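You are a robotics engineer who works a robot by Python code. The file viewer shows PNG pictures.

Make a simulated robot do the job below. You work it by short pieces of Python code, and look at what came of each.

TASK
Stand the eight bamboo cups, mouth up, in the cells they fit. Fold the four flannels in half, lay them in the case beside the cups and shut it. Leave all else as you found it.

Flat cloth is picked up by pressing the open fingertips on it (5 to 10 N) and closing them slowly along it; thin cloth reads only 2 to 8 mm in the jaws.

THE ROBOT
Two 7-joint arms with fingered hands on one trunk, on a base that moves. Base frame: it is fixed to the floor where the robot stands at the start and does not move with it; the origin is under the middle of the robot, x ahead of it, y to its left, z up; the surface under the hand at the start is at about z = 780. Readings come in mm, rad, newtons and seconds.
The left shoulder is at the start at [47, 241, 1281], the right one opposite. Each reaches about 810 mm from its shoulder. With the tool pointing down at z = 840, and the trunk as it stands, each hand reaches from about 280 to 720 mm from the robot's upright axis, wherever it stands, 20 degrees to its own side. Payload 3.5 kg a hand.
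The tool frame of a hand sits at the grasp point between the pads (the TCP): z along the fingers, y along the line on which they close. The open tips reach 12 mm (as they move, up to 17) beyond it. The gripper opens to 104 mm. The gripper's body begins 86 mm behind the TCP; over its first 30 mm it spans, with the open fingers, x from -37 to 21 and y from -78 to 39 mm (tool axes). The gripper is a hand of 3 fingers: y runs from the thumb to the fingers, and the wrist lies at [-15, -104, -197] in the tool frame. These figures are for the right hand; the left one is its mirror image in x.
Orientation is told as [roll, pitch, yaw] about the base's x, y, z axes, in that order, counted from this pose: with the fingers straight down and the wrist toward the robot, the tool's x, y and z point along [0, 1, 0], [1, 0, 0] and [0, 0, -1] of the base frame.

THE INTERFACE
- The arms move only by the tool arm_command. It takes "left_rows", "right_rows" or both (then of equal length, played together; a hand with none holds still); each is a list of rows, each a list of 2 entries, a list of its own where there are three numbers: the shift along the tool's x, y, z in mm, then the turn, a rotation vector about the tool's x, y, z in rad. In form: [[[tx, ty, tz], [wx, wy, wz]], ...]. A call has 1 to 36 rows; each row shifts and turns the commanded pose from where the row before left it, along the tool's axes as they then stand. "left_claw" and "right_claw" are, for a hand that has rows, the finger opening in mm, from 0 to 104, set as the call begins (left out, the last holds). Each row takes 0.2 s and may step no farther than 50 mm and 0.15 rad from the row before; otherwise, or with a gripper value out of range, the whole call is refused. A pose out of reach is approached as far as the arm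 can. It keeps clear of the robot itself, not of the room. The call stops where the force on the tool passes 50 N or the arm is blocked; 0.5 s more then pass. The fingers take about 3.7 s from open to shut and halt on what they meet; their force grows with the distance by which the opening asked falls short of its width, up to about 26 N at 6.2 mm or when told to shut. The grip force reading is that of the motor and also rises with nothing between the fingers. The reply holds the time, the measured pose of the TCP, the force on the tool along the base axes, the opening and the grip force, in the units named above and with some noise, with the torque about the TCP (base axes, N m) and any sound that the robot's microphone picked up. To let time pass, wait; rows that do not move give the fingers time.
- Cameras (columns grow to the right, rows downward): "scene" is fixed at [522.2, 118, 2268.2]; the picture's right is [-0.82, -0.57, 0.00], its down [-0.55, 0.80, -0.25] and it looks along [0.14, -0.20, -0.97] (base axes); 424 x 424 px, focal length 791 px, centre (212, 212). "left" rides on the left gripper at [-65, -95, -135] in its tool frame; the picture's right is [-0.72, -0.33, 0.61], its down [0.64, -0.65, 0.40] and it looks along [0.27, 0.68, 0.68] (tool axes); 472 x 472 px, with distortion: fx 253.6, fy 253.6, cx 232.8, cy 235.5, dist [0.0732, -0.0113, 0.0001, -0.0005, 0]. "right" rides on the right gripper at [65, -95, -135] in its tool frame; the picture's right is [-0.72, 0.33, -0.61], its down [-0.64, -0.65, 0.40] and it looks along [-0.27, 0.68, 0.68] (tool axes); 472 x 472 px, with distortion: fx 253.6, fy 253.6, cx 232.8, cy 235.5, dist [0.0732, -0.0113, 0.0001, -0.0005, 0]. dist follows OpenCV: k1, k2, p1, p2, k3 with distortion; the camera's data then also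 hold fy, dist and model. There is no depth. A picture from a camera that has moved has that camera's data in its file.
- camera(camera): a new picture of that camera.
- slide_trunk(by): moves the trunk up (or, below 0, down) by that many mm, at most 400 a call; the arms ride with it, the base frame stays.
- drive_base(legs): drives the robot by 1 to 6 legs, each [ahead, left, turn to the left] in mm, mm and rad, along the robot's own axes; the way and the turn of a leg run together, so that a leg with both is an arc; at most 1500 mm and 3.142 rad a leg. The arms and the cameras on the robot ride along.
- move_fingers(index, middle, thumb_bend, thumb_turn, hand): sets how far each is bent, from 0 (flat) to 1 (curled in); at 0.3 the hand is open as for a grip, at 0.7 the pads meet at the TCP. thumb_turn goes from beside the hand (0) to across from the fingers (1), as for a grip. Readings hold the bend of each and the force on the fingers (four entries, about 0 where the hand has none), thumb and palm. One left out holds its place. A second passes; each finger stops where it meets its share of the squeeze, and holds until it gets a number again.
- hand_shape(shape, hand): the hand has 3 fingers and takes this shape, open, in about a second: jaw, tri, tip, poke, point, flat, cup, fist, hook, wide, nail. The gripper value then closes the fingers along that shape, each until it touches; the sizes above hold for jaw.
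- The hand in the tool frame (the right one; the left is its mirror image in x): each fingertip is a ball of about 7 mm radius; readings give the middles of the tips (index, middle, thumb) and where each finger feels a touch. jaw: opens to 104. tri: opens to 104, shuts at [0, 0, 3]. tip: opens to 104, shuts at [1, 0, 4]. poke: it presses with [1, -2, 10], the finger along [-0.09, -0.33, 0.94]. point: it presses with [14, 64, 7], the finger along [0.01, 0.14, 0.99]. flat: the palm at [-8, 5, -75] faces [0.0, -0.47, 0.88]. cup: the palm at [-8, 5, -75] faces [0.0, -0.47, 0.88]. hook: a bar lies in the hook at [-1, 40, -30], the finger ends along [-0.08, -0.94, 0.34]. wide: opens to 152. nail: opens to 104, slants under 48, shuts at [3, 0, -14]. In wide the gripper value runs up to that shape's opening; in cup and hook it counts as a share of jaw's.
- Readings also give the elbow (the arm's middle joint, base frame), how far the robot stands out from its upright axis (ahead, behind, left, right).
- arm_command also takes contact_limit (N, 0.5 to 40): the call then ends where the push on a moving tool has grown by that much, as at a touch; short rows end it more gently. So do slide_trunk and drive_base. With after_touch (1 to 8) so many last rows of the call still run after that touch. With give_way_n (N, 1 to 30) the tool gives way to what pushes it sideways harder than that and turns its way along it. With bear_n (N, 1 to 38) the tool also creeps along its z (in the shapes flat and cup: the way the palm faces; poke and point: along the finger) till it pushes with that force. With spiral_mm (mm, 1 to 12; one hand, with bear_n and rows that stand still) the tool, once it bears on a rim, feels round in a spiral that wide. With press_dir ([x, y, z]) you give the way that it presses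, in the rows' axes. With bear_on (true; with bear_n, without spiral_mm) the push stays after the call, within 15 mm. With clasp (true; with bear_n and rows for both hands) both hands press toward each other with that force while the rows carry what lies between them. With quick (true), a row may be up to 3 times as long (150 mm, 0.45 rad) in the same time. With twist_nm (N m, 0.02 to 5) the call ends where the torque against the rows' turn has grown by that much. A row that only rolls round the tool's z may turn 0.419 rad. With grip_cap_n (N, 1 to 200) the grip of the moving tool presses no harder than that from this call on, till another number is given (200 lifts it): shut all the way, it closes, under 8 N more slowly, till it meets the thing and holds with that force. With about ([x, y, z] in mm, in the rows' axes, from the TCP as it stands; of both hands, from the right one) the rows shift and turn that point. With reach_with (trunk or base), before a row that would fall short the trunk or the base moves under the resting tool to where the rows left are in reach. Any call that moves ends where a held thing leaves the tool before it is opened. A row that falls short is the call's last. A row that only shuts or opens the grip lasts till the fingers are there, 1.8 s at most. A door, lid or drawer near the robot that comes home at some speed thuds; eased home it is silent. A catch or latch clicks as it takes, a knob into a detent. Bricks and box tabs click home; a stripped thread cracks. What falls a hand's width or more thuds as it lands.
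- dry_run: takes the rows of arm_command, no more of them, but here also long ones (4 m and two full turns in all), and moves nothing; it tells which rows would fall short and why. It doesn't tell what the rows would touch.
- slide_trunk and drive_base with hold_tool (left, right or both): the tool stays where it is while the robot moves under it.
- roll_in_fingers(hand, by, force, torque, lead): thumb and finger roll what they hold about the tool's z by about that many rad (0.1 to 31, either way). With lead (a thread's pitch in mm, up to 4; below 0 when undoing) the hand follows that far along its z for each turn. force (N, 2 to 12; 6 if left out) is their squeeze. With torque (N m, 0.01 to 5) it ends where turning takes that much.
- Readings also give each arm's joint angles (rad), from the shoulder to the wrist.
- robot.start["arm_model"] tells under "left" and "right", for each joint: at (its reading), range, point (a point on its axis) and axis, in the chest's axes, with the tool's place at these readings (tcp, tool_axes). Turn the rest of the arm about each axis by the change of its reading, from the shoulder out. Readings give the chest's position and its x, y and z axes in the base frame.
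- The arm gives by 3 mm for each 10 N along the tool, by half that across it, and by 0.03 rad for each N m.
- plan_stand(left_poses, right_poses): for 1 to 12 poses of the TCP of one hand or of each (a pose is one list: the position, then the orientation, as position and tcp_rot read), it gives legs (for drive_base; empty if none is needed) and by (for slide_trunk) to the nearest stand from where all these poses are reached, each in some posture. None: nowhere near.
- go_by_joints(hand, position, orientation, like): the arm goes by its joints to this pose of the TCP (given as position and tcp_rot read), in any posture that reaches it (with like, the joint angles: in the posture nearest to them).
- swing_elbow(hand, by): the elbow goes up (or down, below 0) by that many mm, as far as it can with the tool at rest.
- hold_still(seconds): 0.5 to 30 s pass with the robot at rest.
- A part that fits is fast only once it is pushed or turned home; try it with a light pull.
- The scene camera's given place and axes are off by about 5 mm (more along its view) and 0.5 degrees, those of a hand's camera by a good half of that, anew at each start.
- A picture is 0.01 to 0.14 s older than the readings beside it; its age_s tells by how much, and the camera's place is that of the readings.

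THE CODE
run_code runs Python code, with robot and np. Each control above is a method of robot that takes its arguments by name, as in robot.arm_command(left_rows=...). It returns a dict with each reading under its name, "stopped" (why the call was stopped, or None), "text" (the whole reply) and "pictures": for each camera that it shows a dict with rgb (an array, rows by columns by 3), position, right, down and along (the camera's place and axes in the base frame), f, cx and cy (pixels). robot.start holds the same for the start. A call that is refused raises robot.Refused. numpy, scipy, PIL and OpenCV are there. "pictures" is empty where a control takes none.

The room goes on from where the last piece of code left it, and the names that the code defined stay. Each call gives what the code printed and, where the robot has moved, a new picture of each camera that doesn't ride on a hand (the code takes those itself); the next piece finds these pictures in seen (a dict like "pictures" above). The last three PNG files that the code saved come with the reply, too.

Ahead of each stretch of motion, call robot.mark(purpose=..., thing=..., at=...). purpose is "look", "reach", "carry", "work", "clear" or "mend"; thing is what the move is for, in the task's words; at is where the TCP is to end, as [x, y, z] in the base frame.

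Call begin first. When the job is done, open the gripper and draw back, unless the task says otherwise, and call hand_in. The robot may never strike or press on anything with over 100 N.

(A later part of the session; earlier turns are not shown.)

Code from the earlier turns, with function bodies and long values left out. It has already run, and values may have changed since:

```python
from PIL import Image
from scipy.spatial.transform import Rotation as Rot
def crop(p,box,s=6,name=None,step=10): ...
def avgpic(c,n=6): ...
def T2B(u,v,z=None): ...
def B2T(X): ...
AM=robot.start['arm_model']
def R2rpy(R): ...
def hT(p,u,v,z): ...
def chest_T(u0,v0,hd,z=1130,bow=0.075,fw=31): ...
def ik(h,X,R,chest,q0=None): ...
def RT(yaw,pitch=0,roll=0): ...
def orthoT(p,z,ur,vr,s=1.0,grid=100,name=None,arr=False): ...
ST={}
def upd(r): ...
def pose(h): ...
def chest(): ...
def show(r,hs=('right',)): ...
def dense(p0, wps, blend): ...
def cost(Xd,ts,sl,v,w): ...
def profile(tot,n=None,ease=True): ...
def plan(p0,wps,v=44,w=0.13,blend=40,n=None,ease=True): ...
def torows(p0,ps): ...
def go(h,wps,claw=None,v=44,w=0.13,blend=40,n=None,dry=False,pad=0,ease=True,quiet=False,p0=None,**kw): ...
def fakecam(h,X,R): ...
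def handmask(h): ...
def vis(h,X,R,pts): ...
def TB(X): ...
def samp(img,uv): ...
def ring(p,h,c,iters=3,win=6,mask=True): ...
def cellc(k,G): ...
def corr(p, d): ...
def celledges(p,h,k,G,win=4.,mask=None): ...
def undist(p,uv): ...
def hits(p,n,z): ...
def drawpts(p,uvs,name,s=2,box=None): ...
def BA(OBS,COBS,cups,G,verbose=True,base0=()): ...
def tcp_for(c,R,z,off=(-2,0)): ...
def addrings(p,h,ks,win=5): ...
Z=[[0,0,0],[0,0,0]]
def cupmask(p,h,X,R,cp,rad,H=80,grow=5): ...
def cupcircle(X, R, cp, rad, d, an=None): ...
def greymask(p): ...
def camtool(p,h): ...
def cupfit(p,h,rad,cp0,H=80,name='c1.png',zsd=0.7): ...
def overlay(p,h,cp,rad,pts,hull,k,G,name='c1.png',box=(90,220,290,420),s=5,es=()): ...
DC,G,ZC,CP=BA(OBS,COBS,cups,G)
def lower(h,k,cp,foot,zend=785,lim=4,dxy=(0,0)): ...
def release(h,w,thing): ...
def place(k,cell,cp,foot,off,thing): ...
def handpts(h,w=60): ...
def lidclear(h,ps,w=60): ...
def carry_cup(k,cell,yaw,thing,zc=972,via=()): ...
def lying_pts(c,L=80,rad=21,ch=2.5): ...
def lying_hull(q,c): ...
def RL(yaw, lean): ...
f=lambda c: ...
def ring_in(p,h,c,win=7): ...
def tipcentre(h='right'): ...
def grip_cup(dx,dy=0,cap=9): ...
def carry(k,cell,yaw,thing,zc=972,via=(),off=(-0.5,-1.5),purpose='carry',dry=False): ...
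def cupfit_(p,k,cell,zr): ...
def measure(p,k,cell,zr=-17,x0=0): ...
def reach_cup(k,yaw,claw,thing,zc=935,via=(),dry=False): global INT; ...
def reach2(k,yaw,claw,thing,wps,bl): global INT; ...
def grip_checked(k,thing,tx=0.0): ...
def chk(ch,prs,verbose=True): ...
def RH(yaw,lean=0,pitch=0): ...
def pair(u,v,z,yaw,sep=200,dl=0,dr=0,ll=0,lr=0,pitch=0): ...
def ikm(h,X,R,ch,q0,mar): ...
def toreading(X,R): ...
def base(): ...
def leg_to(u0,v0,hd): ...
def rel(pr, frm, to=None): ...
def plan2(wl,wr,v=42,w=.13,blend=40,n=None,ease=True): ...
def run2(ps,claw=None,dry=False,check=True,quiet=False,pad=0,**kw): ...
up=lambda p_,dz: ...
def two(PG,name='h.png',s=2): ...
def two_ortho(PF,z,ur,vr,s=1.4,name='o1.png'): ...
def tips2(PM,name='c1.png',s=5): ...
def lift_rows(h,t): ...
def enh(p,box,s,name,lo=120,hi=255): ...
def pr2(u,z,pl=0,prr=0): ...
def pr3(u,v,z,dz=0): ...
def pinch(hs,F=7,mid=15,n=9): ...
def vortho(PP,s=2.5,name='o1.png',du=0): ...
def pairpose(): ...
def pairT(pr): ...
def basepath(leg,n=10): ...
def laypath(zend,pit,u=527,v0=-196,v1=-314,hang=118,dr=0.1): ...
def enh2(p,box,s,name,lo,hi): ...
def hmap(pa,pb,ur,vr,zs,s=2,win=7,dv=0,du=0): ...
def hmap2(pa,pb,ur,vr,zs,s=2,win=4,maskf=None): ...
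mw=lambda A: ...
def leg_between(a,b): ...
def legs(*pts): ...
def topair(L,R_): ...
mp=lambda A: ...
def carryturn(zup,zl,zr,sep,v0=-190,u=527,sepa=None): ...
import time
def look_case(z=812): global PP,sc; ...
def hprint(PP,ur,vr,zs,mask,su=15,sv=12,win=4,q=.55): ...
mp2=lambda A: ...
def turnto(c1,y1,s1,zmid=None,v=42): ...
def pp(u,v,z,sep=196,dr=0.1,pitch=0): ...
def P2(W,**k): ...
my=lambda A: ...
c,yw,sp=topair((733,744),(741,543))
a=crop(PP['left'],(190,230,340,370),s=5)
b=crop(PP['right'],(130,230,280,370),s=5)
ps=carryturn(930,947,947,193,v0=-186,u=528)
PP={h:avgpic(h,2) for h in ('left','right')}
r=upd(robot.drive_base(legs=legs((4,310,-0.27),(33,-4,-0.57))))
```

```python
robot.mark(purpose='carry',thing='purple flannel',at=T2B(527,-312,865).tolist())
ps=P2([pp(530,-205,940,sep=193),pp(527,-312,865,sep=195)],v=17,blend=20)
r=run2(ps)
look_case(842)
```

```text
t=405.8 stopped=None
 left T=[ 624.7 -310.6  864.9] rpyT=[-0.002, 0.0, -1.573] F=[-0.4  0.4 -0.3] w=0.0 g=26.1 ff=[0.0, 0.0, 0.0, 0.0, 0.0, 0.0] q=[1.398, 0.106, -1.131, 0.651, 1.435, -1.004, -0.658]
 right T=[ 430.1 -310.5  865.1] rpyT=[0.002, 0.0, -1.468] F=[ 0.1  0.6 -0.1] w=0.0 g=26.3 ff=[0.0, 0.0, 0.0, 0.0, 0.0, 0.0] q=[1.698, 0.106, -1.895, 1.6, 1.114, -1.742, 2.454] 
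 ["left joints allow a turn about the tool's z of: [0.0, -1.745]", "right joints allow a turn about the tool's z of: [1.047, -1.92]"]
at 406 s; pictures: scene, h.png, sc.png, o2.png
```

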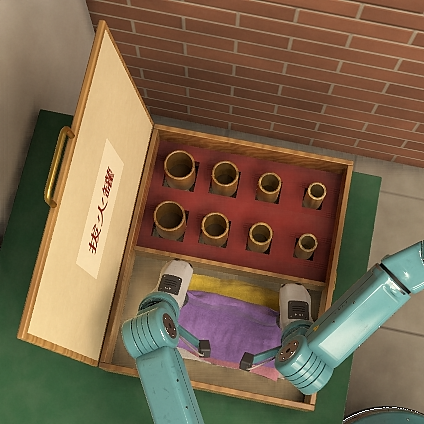

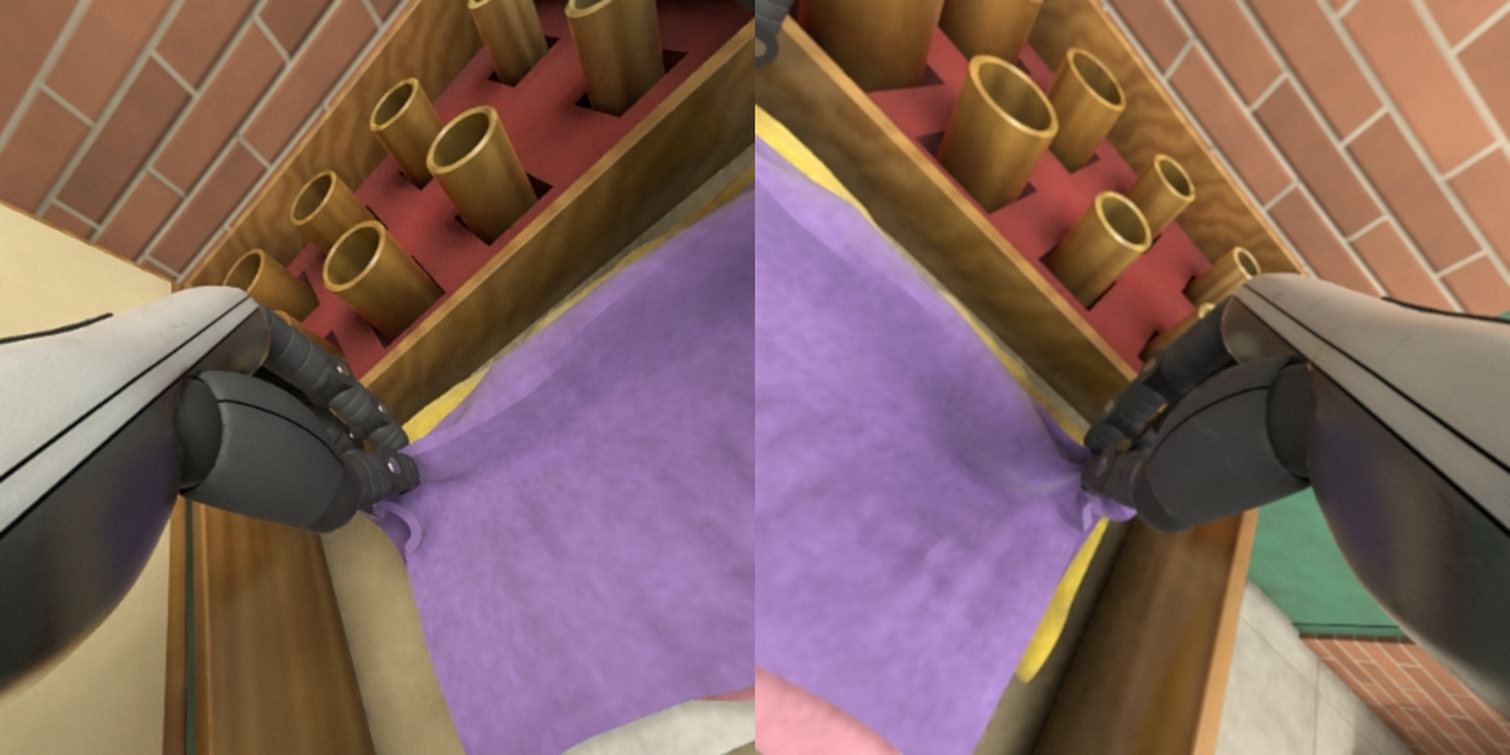

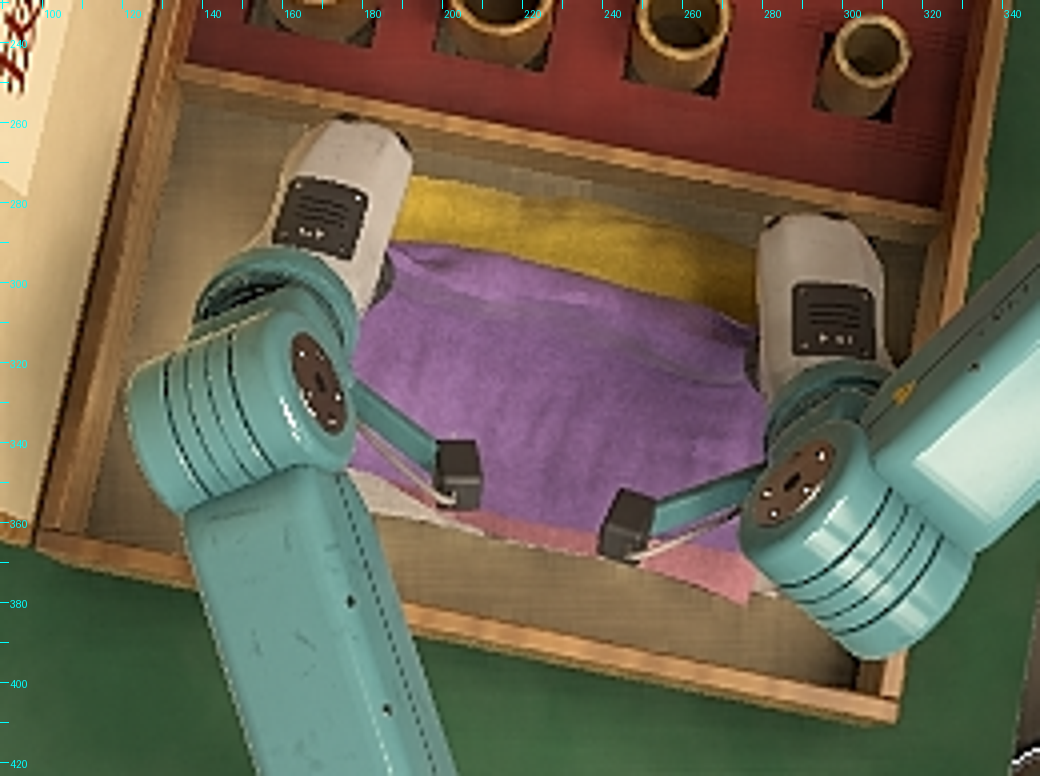

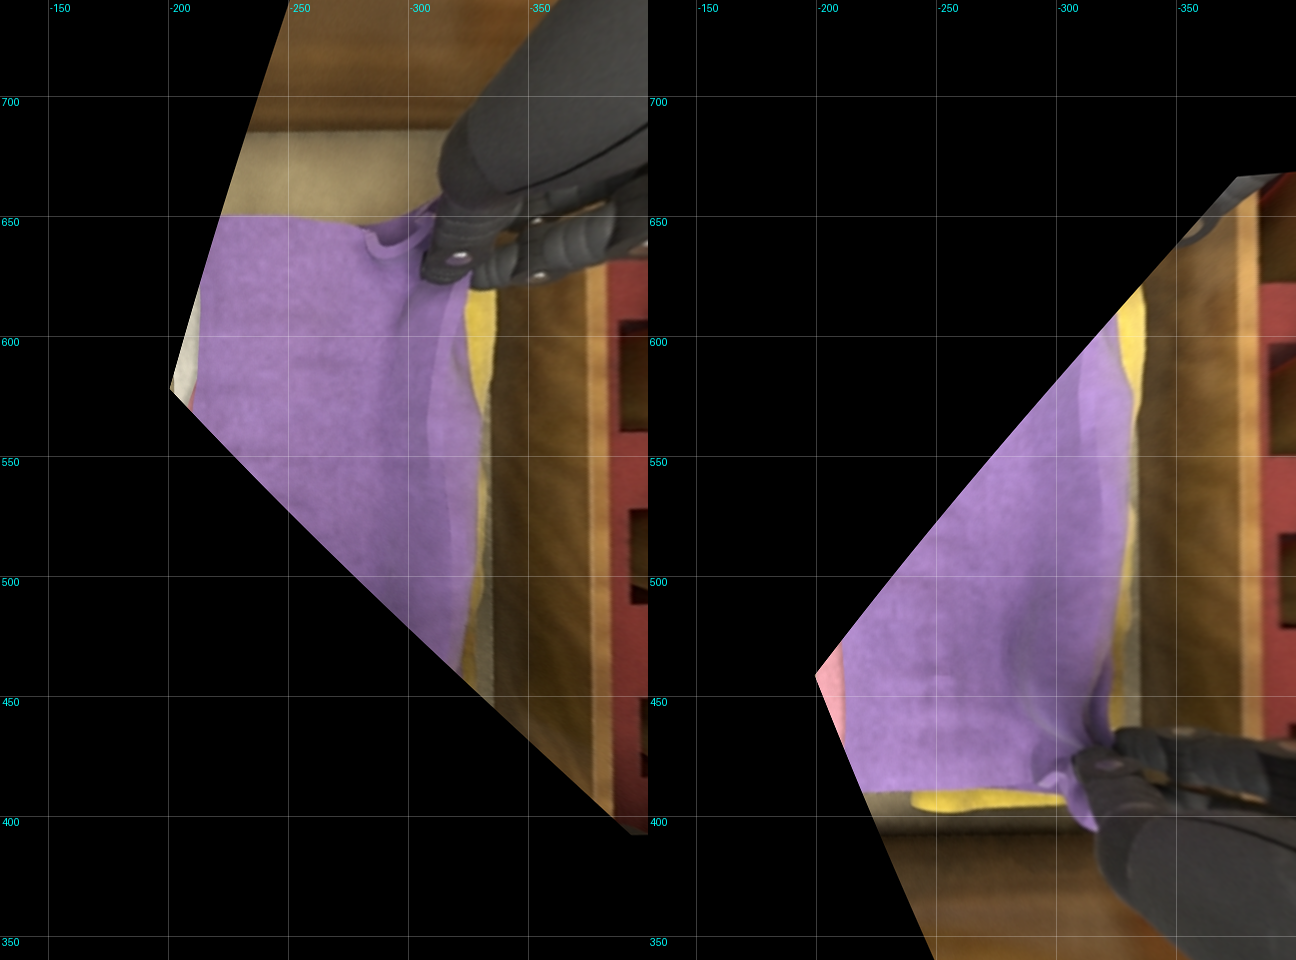

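```python
robot.mark(purpose='clear',thing='purple flannel',at=T2B(527,-250,975).tolist())
r=upd(robot.arm_command(left_rows=[Z]*4,right_rows=[Z]*4,left_claw=26,right_claw=26)); show(r,('left','right'))
r=run2(P2([pp(526,-316,905,sep=195),pp(526,-245,972,sep=195)],v=30,blend=20))
look_case(842)
```

```text
t=407.4 stopped=None
 left T=[ 624.6 -310.9  865. ] rpyT=[-0.002, 0.002, -1.574] F=[-0.1  0.4 -0.2] w=27.2 g=0.1 ff=[0.0, 0.0, 0.1, 0.0, 0.0, 0.1] q=[1.398, 0.106, -1.131, 0.651, 1.435, -1.004, -0.658]
 right T=[ 430.1 -310.6  865.1] rpyT=[0.002, 0.0, -1.468] F=[0.  0.4 0.2] w=27.2 g=0.0 ff=[0.0, 0.0, 0.0, 0.1, 0.0, 0.0] q=[1.698, 0.106, -1.895, 1.6, 1.115, -1.744, 2.454] 
 ['left_mean force: [-0.17, 0.54, -0.11]', 'right_mean force: [0.05, 0.6, 0.04]', "left joints allow a turn about the tool's z of: [0.0, -1.745]", "right joints allow a turn about the tool's z of: [1.047, -1.92]"]
t=409.1 stopped=None
 left T=[ 623.6 -244.   971.2] rpyT=[0.0, 0.0, -1.564] F=[0.8 0.1 0.1] w=27.2 g=0.1 ff=[0.0, 0.1, 0.0, 0.0, 0.0, 0.0] q=[1.492, 0.438, -1.134, 1.189, 1.464, -1.185, -0.363]
 right T=[ 428.9 -245.4  972.2] rpyT=[0.002, 0.0, -1.47] F=[ 0.2  0.7 -0.6] w=27.2 g=0.2 ff=[0.0, 0.0, 0.0, 0.0, 0.0, 0.0] q=[1.92, -0.028, -1.77, 1.623, 1.382, -1.89, 2.508] 
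 ["left joints allow a turn about the tool's z of: [0.524, -1.396]", "right joints allow a turn about the tool's z of: [1.047, -4.887]"]
at 409 s; pictures: scene, h.png, sc.png, o2.png
```

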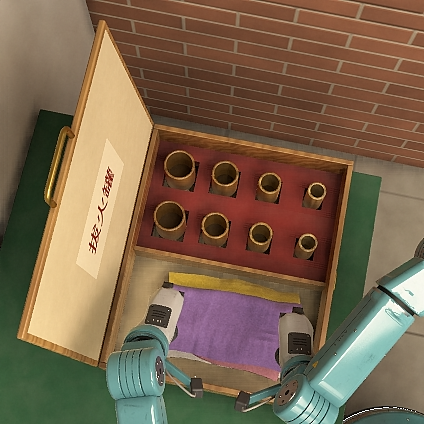

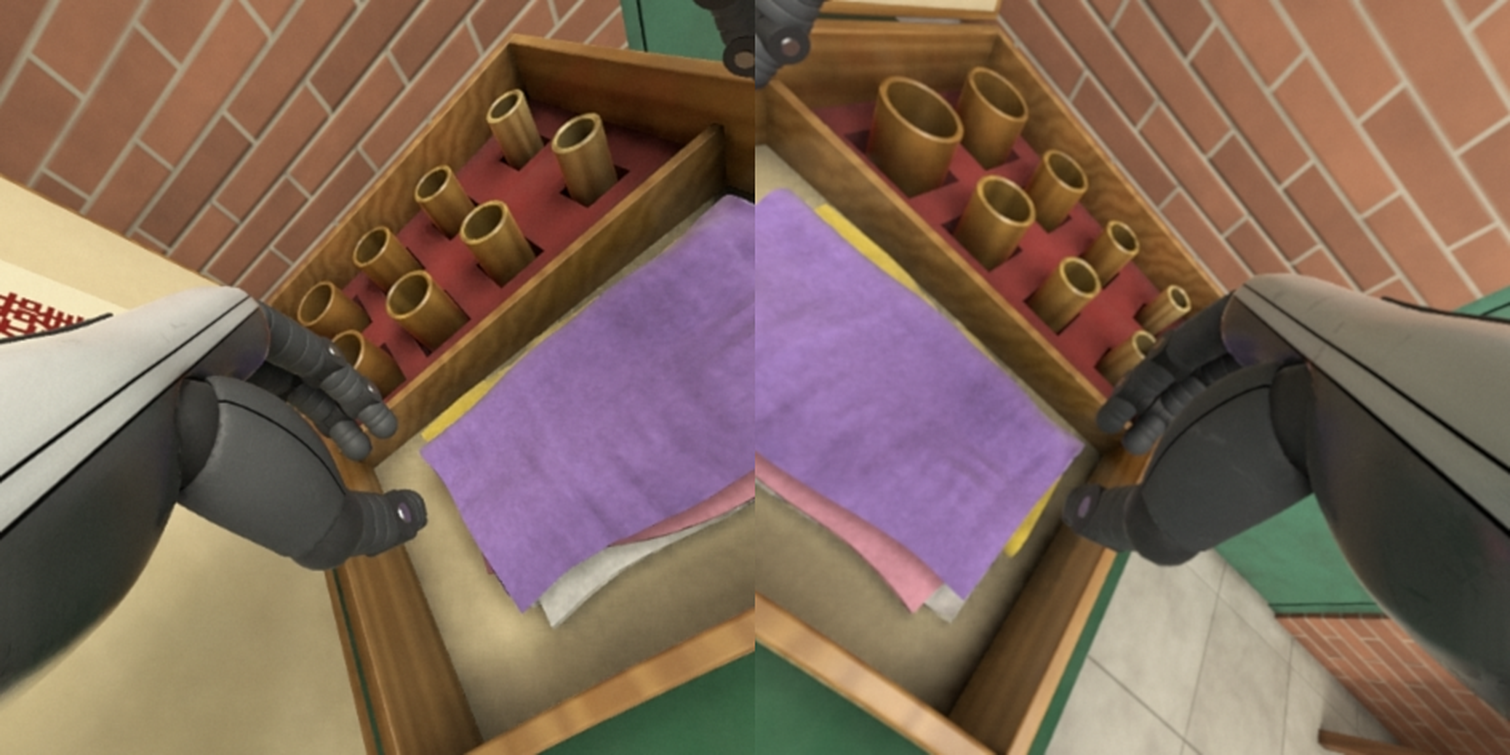

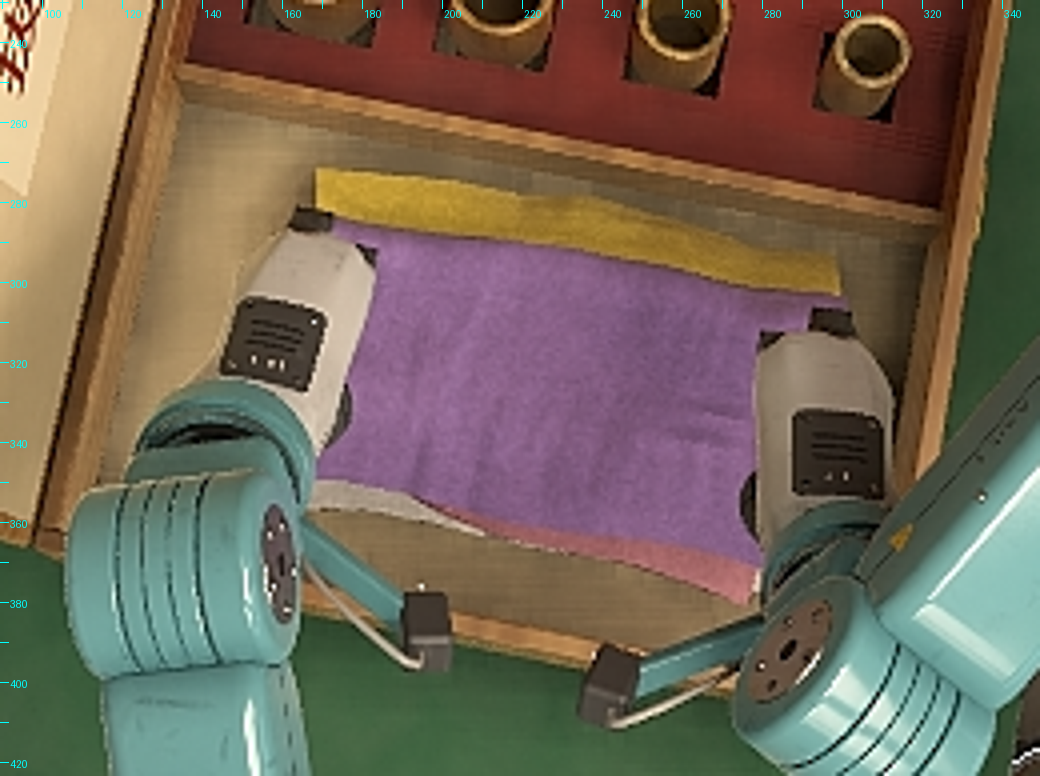

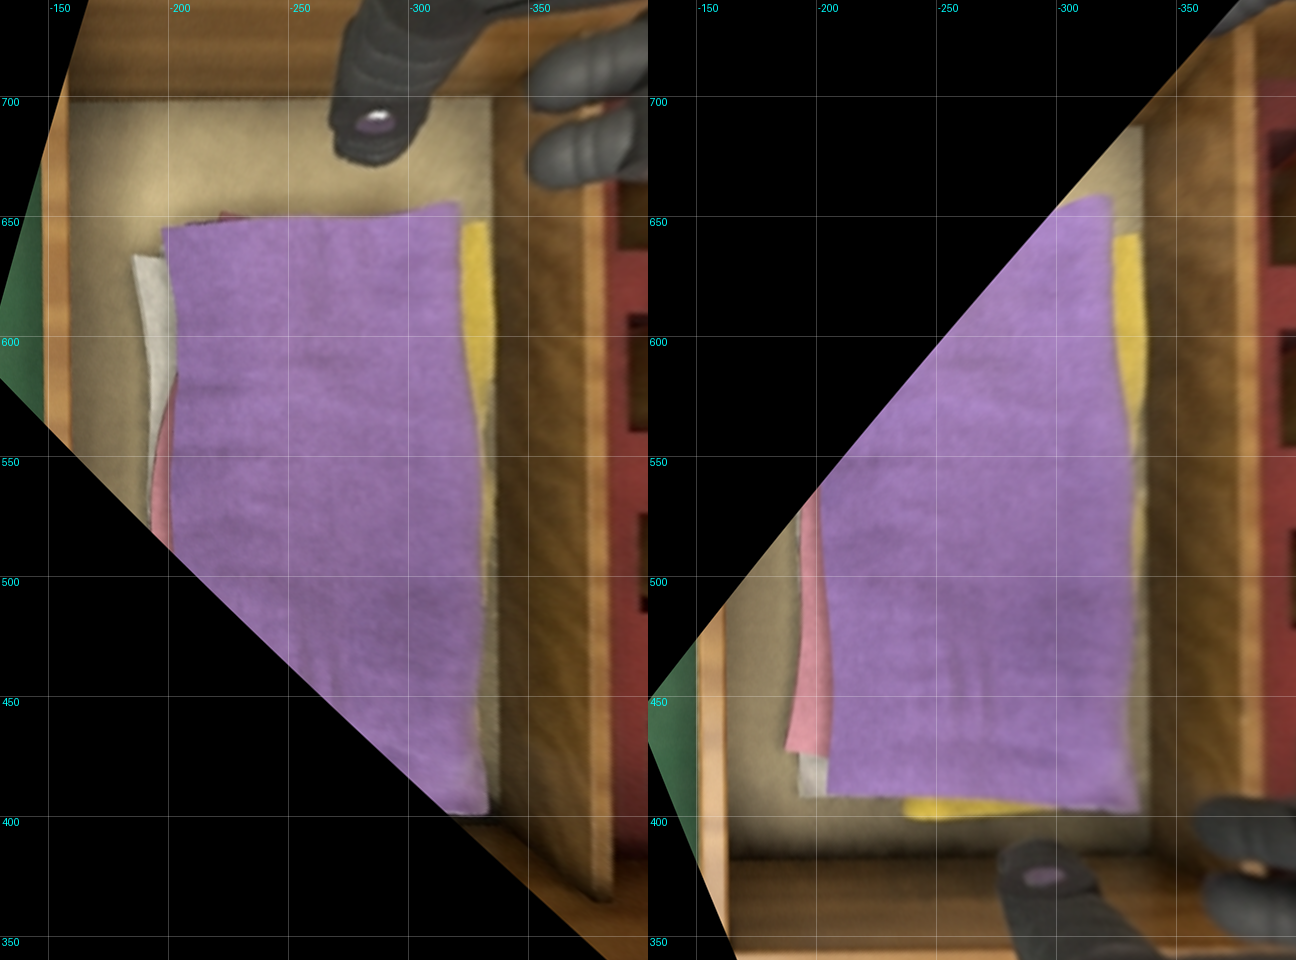

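```python
PS4={h:avgpic(h,8) for h in ('left','right')}
mv=lambda A:(A[...,2]>130)&(A[...,2]>1.2*A[...,1])
hprint(PS4,(390,670),(-345,-195),np.arange(815,880,.5),mv,su=20,sv=10,win=4,q=.5)
b=base(); hd=b[2]
Rr=RH(hd); cam=T2B(275,-255,1060); Xr=cam-Rr@np.array([65,-95,-135.]); print(B2T(Xr))
caml=T2B(312,-150,1065); Xl=caml-Rr@np.array([-65,-95,-135.]); print(B2T(Xl))
ps=plan2([(Xl,RH(hd))],[(Xr,Rr)],v=40,w=.12)
robot.mark(purpose='clear',thing='purple flannel',at=Xr.tolist())
r=run2(ps,claw=50)
PP={h:avgpic(h,12) for h in ('left','right')}; PS5=PP
two(PP,s=1.6)
a=[orthoT(corr(PP[h],DC[h]),825,(375,470),(-375,-175),s=6,grid=50) for h in ('left','right')]
Image.fromarray(np.vstack([np.array(x) for x in a])).save('c1.png')
```

```text
v:    -205  -215  -225  -235  -245  -255  -265  -275  -285  -295  -305  -315  -325  -335
660      .     .     .     .     .     .     .     .     .     .     .     .     .     . 
640      .     .     .     .     .     .     .     .     .  843.0 850.0    .     .     . 
620      .     .     .     .     .     .     .  839.0 840.0 842.0 844.5 849.0    .     . 
600      .     .     .     .     .  837.0 837.5 837.5 835.0 841.5 844.5 848.5    .     . 
580      .     .     .     .  838.0 840.5 839.5 839.0 838.5 839.5 843.5 850.0    .     . 
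560      .     .  826.5 830.5 833.5 836.0 835.0 837.5    .  842.0 841.5    .     .     . 
540      .     .  826.5 832.0 833.5 833.0 834.5 833.5 836.5 838.5 842.5 845.5 847.0    . 
520      .  823.0 825.5 829.0 830.5 832.5 833.5 833.5 834.5 834.0 843.0 845.0 843.5    . 
500      .  828.5 827.0 829.5 831.5 833.0 832.0 831.5 831.5 833.5 843.5 843.0 845.5    . 
480      .     .     .  832.5 831.5 833.0    .  832.0 832.5 836.0 846.5 846.5    .     . 
460      .     .     .     .     .  853.0 852.5 836.0 836.0 838.5 844.5 847.5 845.5    . 
440      .     .     .     .     .     .     .     .  836.5 847.0 846.5 849.5 839.5    . 
420      .     .     .     .     .     .     .     .     .     .  848.0 850.0    .     . 
400      .     .     .     .     .     .     .     .     .     .     .     .     .     . 
[ 322.3 -359.9  925. ]
[ 426.9 -143.9  930. ]
t=411.5 stopped=None
 left T=[ 427.8 -143.2  930. ] rpyT=[-0.003, -0.007, -0.55] F=[ 0.4  0.4 -0.1] w=49.6 g=0.0 ff=[0.0, 0.0, 0.0, 0.0, 0.0, 0.1] q=[1.306, 0.536, -1.351, 2.368, 0.634, -1.883, 1.567]
 right T=[ 321.6 -359.4  925.8] rpyT=[-0.005, 0.0, -0.55] F=[0.2 0.9 0.2] w=48.4 g=0.0 ff=[0.0, 0.0, 0.0, 0.0, 0.0, 0.0] q=[2.028, 0.757, -2.098, 2.391, 0.815, -1.29, 1.812] 
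 ["left joints allow a turn about the tool's z of: [4.538, -1.222]", "right joints allow a turn about the tool's z of: [1.396, -0.873]"]
at 411 s; pictures: scene, h.png, c1.png
```

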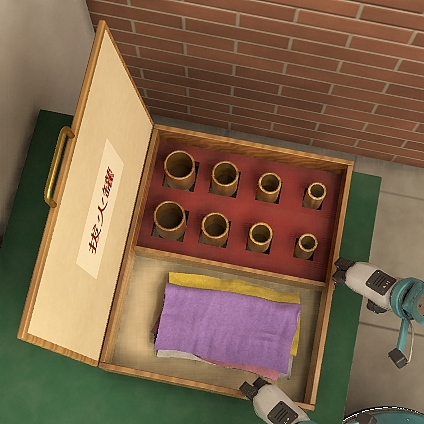

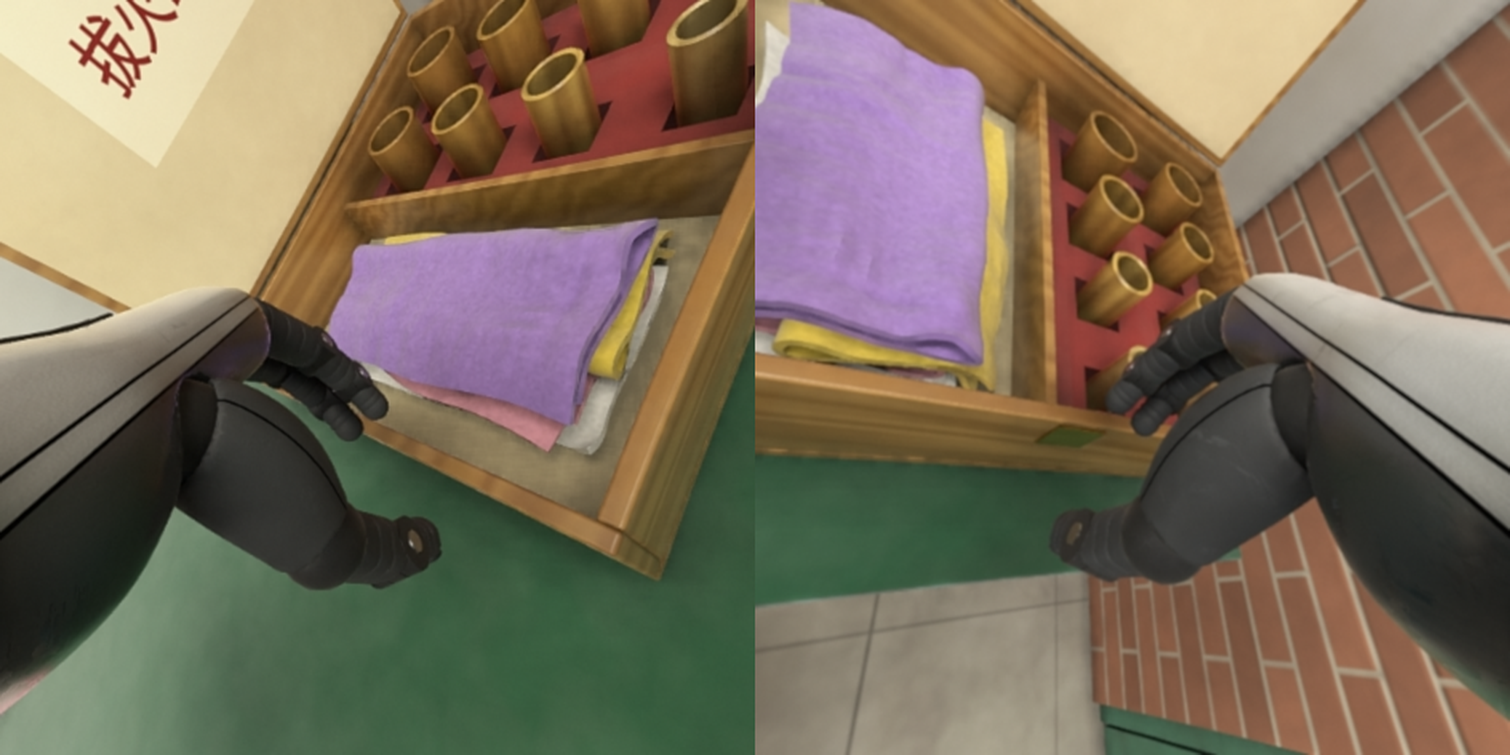

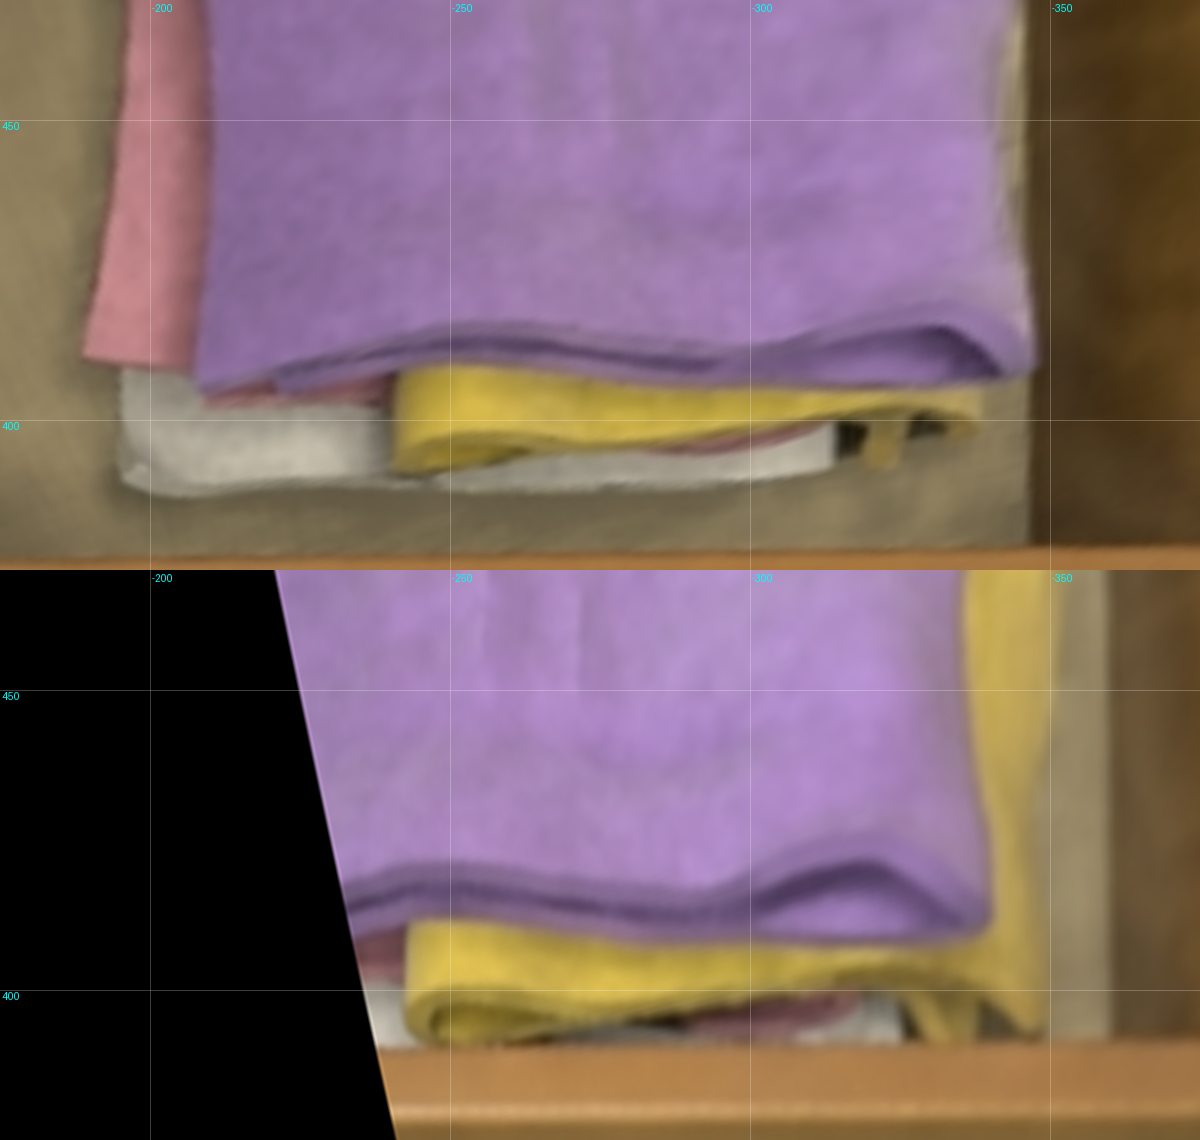

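```python
sc=avgpic('scene',10); SCL=sc
crop(sc,(20,110,110,230),s=9,name='c1.png')
a=crop(PS5['right'],(130,240,260,310),s=8); a.save('c2.png')
print(DC.keys())
for nm,(x,y) in dict(top_r=(102,24),top_l=(17,339),barA=(66,133),barB=(47,202),hinge_r=(154,128),hinge_l=(98,366)).items():
    print(nm,[np.round(hT(sc,x,y,z)).tolist() for z in ((885,) if 'hinge' in nm else (1240,1260,1280,1300))])
```

```text
dict_keys(['left', 'right'])
top_r [[792.0, -586.0, 1240.0], [787.0, -577.0, 1260.0], [782.0, -567.0, 1280.0], [777.0, -557.0, 1300.0]]
top_l [[792.0, -131.0, 1240.0], [787.0, -130.0, 1260.0], [782.0, -129.0, 1280.0], [776.0, -129.0, 1300.0]]
barA [[801.0, -416.0, 1240.0], [796.0, -410.0, 1260.0], [790.0, -404.0, 1280.0], [785.0, -397.0, 1300.0]]
barB [[801.0, -316.0, 1240.0], [796.0, -311.0, 1260.0], [791.0, -307.0, 1280.0], [785.0, -303.0, 1300.0]]
hinge_r [[739.0, -571.0, 885.0]]
hinge_l [[735.0, -128.0, 885.0]]
at 411 s; pictures: c1.png, c2.png
```

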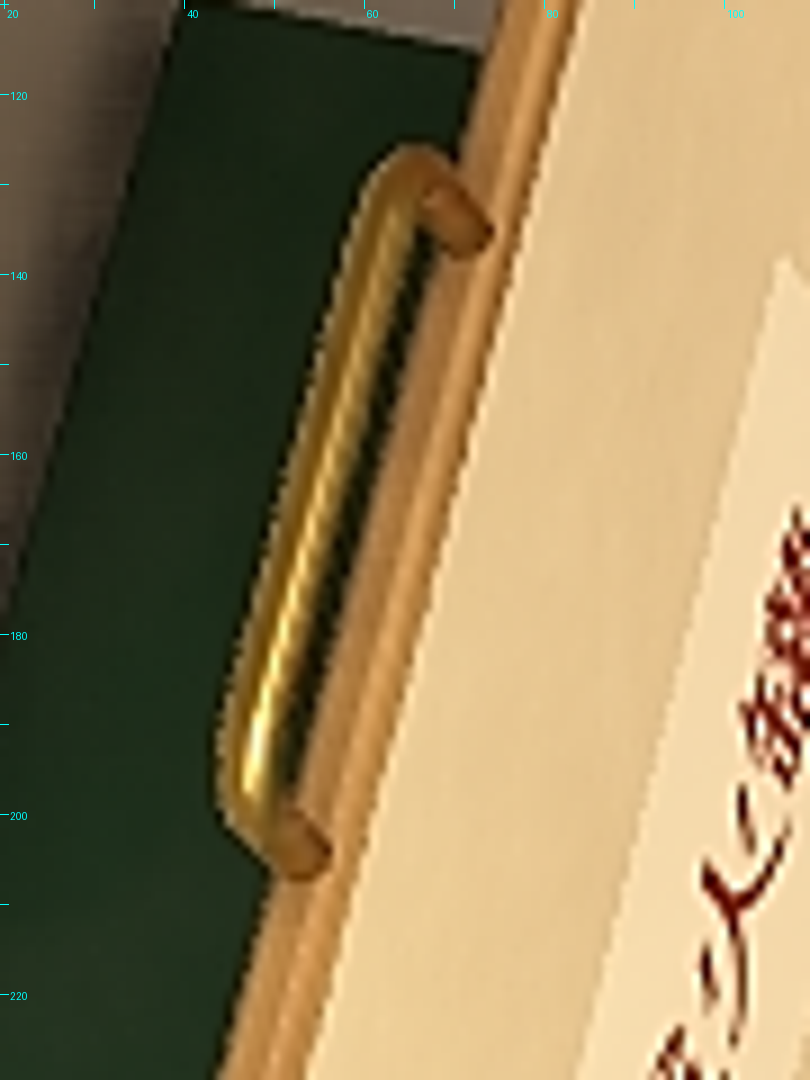

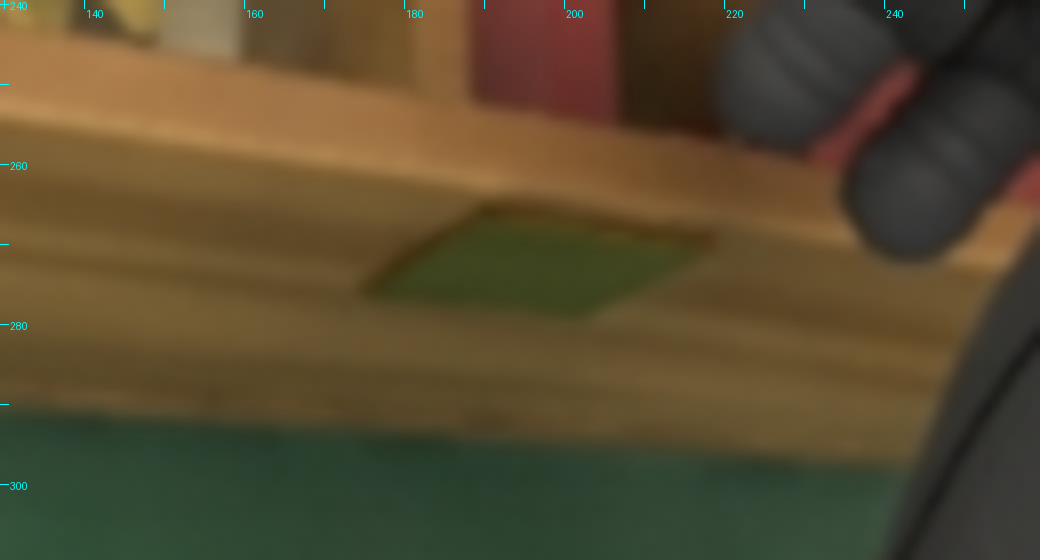

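```python
print(chest()[0],B2T(chest()[0]),ST['chest axes'],ST['trunk travel left (down, up)'])
HG=np.array([735.,882.]); RB=416.; A0=np.arctan2(1292-882,735-797); print(np.degrees(A0))
def barpose(a,pit,v=-378,hg=None,rb=None,lean=0):
    hg=HG if hg is None else hg; rb=RB if rb is None else rb
    return T2B(hg[0]-rb*np.cos(a),v,hg[1]+rb*np.sin(a)),RH(0,0,pit)@Rot.from_rotvec([0,lean,0]).as_matrix()
lo,hi=np.array(AM['right']['range']).T
res=[]
for st in ((20,-100,0),(-30,-100,0),(20,-20,0),(20,-60,-0.3),(-40,-40,-0.2)):
  for p0,p1 in ((-.5,-1.3),(-.8,-1.2),(-1.0,-1.0),(-.8,-.8)):
    ch=chest_T(*st,z=1173,bow=0.156,fw=57); q=np.array(ST['right_joint angles']); es=[];ms=[];qs=[]
    for t in np.linspace(0,1,6):
        q,e=ik('right',*barpose(A0*(1-t)+.012*t,p0+(p1-p0)*t),ch,q); es.append(round(e)); ms.append(round(float(np.minimum(q-lo,hi-q).min()),2)); qs.append(q)
    print(st,p0,p1,es,ms,np.round(qs[0],1).tolist(),np.round(qs[-1],1).tolist())
```

```text
[  87.2    6.4 1173.5] [  82.9  -27.9 1173.5] [[0.9761, -0.1526, -0.155], [0.1544, 0.988, 0.0], [0.1532, -0.0239, 0.9879]] [-268.0, 486.0]
98.59908871077748
(20, -100, 0) -0.5 -1.3 [0, 0, 0, 102, 100, 139] [0.54, 0.77, 0.07, 0.05, 0.05, 0.05] [2.2, 0.4, -1.6, 0.6, 1.4, -0.9, 0.3] [2.1, 2.5, -2.5, 2.5, 2.8, -0.2, -2.1]
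(20, -100, 0) -0.8 -1.2 [0, 0, 12, 103, 57, 0] [0.57, 0.53, 0.05, 0.05, 0.05, 0.1] [2.3, 0.6, -2.0, 1.1, 1.0, -0.5, 1.0] [-0.9, 0.3, 0.0, 2.2, -2.7, -0.7, 2.9]
(20, -100, 0) -1.0 -1.0 [0, 0, 16, 103, 74, 0] [0.59, 0.53, 0.05, 0.05, 0.05, 0.13] [2.2, 0.7, -2.0, 1.3, 0.3, -0.5, 1.6] [-0.9, -0.1, 0.3, 2.4, 2.6, -0.4, -2.4]
(20, -100, 0) -0.8 -0.8 [0, 0, 0, 88, 99, 15] [0.57, 0.46, 0.08, 0.05, 0.05, 0.05] [2.3, 0.6, -2.0, 1.1, 1.0, -0.5, 1.0] [-0.9, 1.1, -0.4, 2.5, 1.5, 1.1, -1.1]
(-30, -100, 0) -0.5 -1.3 [26, 0, 0, 76, 45, 0] [0.16, 0.91, 0.24, 0.05, 0.05, 0.05] [2.1, 0.2, -1.3, 0.2, 1.2, -0.8, 0.0] [-0.7, 0.3, 0.0, 2.1, -2.8, -0.7, 3.0]
(-30, -100, 0) -0.8 -1.2 [0, 0, 0, 76, 48, 0] [0.58, 0.82, 0.17, 0.05, 0.05, 0.08] [2.1, 0.4, -1.8, 0.6, 1.3, -0.5, 0.5] [-0.7, 0.3, 0.0, 2.2, -2.7, -0.6, 2.9]
(-30, -100, 0) -1.0 -1.0 [0, 0, 0, 76, 64, 0] [0.54, 0.57, 0.15, 0.05, 0.05, 0.15] [2.2, 0.5, -2.0, 0.9, 0.4, -0.3, 1.6] [-0.8, 0.2, 0.1, 2.4, -2.6, -0.2, 2.8]
(-30, -100, 0) -0.8 -0.8 [0, 0, 0, 61, 88, 10] [0.58, 0.75, 0.25, 0.05, 0.05, 0.05] [2.1, 0.4, -1.8, 0.6, 1.3, -0.5, 0.5] [-0.6, -0.4, 0.4, 2.5, 1.4, -0.6, -1.3]
(20, -20, 0) -0.5 -1.3 [2, 0, 0, 58, 72, 123] [0.17, 0.86, 0.18, 0.05, 0.05, 0.05] [2.2, 0.3, -1.4, 0.2, 1.5, -0.9, -0.2] [2.2, 2.5, -2.5, 2.2, 2.8, -0.3, -2.0]
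(20, -20, 0) -0.8 -1.2 [0, 0, 0, 59, 70, 108] [0.69, 0.65, 0.11, 0.05, 0.05, 0.05] [2.2, 0.7, -1.9, 1.0, 1.2, -0.4, 0.6] [2.1, 2.5, -2.5, 2.3, 2.8, -0.2, -2.0]
(20, -20, 0) -1.0 -1.0 [0, 0, 0, 59, 63, 77] [0.56, 0.5, 0.09, 0.05, 0.05, 0.05] [2.2, 0.8, -2.0, 1.2, 0.4, -0.3, 1.5] [2.1, 2.5, -2.5, 2.4, 2.8, -0.0, -2.0]
(20, -20, 0) -0.8 -0.8 [0, 0, 0, 51, 61, 35] [0.69, 0.58, 0.19, 0.05, 0.05, 0.05] [2.2, 0.7, -1.9, 1.0, 1.2, -0.4, 0.6] [1.8, 2.5, -2.5, 2.5, 1.2, 0.2, -0.4]
(20, -60, -0.3) -0.5 -1.3 [45, 0, 0, 48, 32, 0] [0.16, 0.9, 0.35, 0.05, 0.05, 0.05] [2.1, -0.1, -1.4, 0.2, 1.5, -0.7, 0.0] [-0.4, -0.4, 0.5, 2.1, 2.1, -1.0, -2.0]
(20, -60, -0.3) -0.8 -1.2 [11, 0, 0, 49, 34, 0] [0.16, 0.96, 0.28, 0.05, 0.05, 0.05] [2.0, -0.1, -1.4, 0.2, 1.5, -0.4, -0.1] [-0.4, -0.4, 0.5, 2.1, 2.0, -0.9, -1.9]
(20, -60, -0.3) -1.0 -1.0 [0, 0, 0, 49, 49, 0] [0.32, 0.57, 0.27, 0.05, 0.05, 0.05] [2.1, 0.0, -2.2, 0.5, 0.7, -0.0, 1.6] [-0.5, -0.4, 0.4, 2.3, 1.6, -0.9, -1.6]
(20, -60, -0.3) -0.8 -0.8 [11, 0, 0, 37, 68, 0] [0.16, 0.98, 0.36, 0.05, 0.05, 0.05] [2.0, -0.1, -1.4, 0.2, 1.5, -0.4, -0.1] [-0.4, -0.4, 0.4, 2.5, 1.2, -0.9, -1.2]
(-40, -40, -0.2) -0.5 -1.3 [73, 44, 158, 251, 239, 0] [0.16, 0.05, 0.05, 0.05, 0.05, 0.27] [2.0, 0.0, -1.4, 0.2, 1.4, -0.6, 0.0] [-0.4, 0.0, 0.3, 2.0, 2.6, -0.6, -2.4]
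(-40, -40, -0.2) -0.8 -1.2 [42, 72, 175, 252, 241, 0] [0.16, 0.05, 0.05, 0.05, 0.05, 0.26] [2.0, 0.1, -1.4, 0.2, 1.5, -0.3, -0.0] [-0.4, 0.1, 0.2, 2.1, 2.6, -0.5, -2.4]
(-40, -40, -0.2) -1.0 -1.0 [28, 0, 0, 16, 28, 0] [0.16, 0.98, 0.42, 0.05, 0.05, 0.05] [1.9, 0.1, -1.4, 0.2, 1.7, -0.1, -0.2] [-0.3, -0.4, 0.6, 2.2, 1.5, -0.8, -1.5]
(-40, -40, -0.2) -0.8 -0.8 [42, 0, 0, 6, 43, 0] [0.16, 1.0, 0.52, 0.05, 0.05, 0.13] [2.0, 0.1, -1.4, 0.2, 1.5, -0.3, -0.0] [-0.1, 1.3, -0.7, 2.4, -1.1, -0.9, 2.0]
at 411 s; pictures: none, as the robot has not moved
```

```python
def P6(p): return [[float(x) for x in p[0]],[float(x) for x in R2rpy(p[1])]]
def endstand(lg):
    u,v,a=base()
    for l in lg:
        th=l[2]; V=np.eye(2) if abs(th)<1e-4 else np.array([[np.sin(th),-(1-np.cos(th))],[1-np.cos(th),np.sin(th)]])/th
        d=V@np.array(l[:2]); u+=np.cos(a)*d[0]-np.sin(a)*d[1]; v+=np.sin(a)*d[0]+np.cos(a)*d[1]; a+=th
    return np.round([u,v,a],2).tolist()
for h in ('right','left'):
  for p0,p1 in ((-.5,-1.3),(-.5,-.85),(-.9,-.9)):
    Ps=[barpose(A0*(1-t)+.012*t,p0+(p1-p0)*t) for t in np.linspace(0,1,7)]
    try:
        r=robot.plan_stand(**{h+'_poses':[P6(p) for p in Ps]})
    except Exception as e:
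        r=robot.plan_stand(**{h+'_poses':[sum(P6(p),[]) for p in Ps]})
    print(h,p0,p1,r['text'][:300], endstand(r['legs']) if r.get('legs') is not None else None)
for h in ('left','right'):
    m=AM[h]; print(h,np.round(m['point'],0).tolist())
```

```text
right -0.5 -1.3 legs: [[75.0, 150.0, 0.0], [0.0, 0.0, 0.524]]
by: 0.0 [175.86, 89.98, -0.02]
right -0.5 -0.85 legs: [[75.0, 150.0, 0.0], [0.0, 0.0, 0.524]]
by: 0.0 [175.86, 89.98, -0.02]
right -0.9 -0.9 legs: [[75.0, 150.0, 0.0], [0.0, 0.0, 0.524]]
by: 0.0 [175.86, 89.98, -0.02]
left -0.5 -1.3 legs: [[0.0, 0.0, -1.047]]
by: -100.0 [33.78, 0.88, -1.59]
left -0.5 -0.85 legs: [[0.0, -75.0, 0.0], [0.0, 0.0, -1.047]]
by: 100.0 [-5.23, -63.18, -1.59]
left -0.9 -0.9 legs: [[0.0, -150.0, 0.0], [0.0, 0.0, -0.524]]
by: 0.0 [-44.24, -127.24, -1.07]
left [[20.0, 174.0, 0.0], [20.0, 240.0, 0.0], [82.0, 305.0, 14.0], [242.0, 436.0, 63.0], [302.0, 389.0, 118.0], [382.0, 252.0, 221.0], [418.0, 252.0, 180.0]]
right [[20.0, -174.0, 0.0], [20.0, -240.0, 0.0], [87.0, -300.0, 12.0], [257.0, -421.0, 57.0], [313.0, -367.0, 108.0], [384.0, -219.0, 203.0], [420.0, -219.0, 162.0]]
at 411 s; pictures: scene
```

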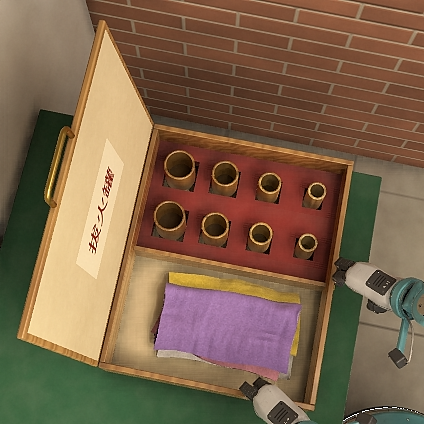

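```python
def track(h,st,poses,q0,mar=.12):
    ch=chest_T(*st,z=1173,bow=0.156,fw=57); lo,hi=np.array(AM[h]['range']).T; q=np.array(q0,float); es=[];qs=[]
    for p in poses:
        q,e=ikm(h,*p,ch,q,mar); es.append(e); qs.append(q)
        if e>25: break
    qs=np.array(qs); return max(es),len(es),qs
t0=time.time(); out=[]
Qs={'right':[2.2,0.7,-1.9,1.0,1.0,-0.4,0.8],'left':[2.0,0.5,-1.5,1.0,1.0,-0.4,0.5]}
for st in ((33,40,0),(33,100,0),(33,160,0),(33,60,0.2),(33,130,0.25),(33,0,0.25),(33,100,-0.2)):
  for p0,p1 in ((-.9,-.9),(-1.2,-1.2),(-1.0,-.6),(-.8,-1.3)):
    for ln in (0,.3,-.3):
      Ps=[barpose(A0*(1-t)+.012*t,p0+(p1-p0)*t,lean=ln) for t in np.linspace(0,1,9)]
      e,n,qs=track('right',st,Ps,Qs['right'])
      out.append((-n,e,st,p0,p1,ln,np.abs(np.diff(qs,axis=0)).max() if n>1 else 0))
out.sort(key=lambda o:(o[0],round(o[1]),o[-1]))
for o in out[:14]: print(o)
print(time.time()-t0)
```

```text
(-9, np.float64(0.03231729226343353), (33, 160, 0), -1.2, -1.2, 0, np.float64(1.0582820376765936))
(-9, np.float64(0.030796319075075868), (33, 40, 0), -1.2, -1.2, 0.3, np.float64(1.2002315604498037))
(-9, np.float64(0.334657681408475), (33, 100, 0), -0.8, -1.3, 0, np.float64(1.930440736484349))
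(-9, np.float64(0.5243155735498795), (33, 160, 0), -0.9, -0.9, -0.3, np.float64(2.256135164539837))
(-9, np.float64(3.170855564874536), (33, 100, -0.2), -1.2, -1.2, 0, np.float64(0.741025316055025))
(-9, np.float64(7.412219116260919), (33, 160, 0), -1.2, -1.2, -0.3, np.float64(0.8890280240290904))
(-9, np.float64(7.651380397194216), (33, 100, 0), -1.0, -0.6, 0.3, np.float64(1.4620299649951116))
(-9, np.float64(10.379286054200366), (33, 100, -0.2), -1.0, -0.6, 0, np.float64(0.913505479400801))
(-9, np.float64(9.97948483136312), (33, 160, 0), -1.0, -0.6, -0.3, np.float64(2.3836626258666342))
(-9, np.float64(14.328286939230992), (33, 100, 0), -1.2, -1.2, 0, np.float64(1.623769830213568))
(-9, np.float64(16.99074981927538), (33, 100, -0.2), -0.9, -0.9, 0, np.float64(0.6333776631390508))
(-9, np.float64(16.821197486765712), (33, 160, 0), -1.0, -0.6, 0, np.float64(1.957267885348593))
(-9, np.float64(18.956311820016996), (33, 40, 0), -1.0, -0.6, 0.3, np.float64(1.9872273004444283))
(-9, np.float64(24.051607777887412), (33, 160, 0), -0.8, -1.3, -0.3, np.float64(1.2734251507107455))
13.05757188796997
at 411 s; pictures: none, as the robot has not moved
```

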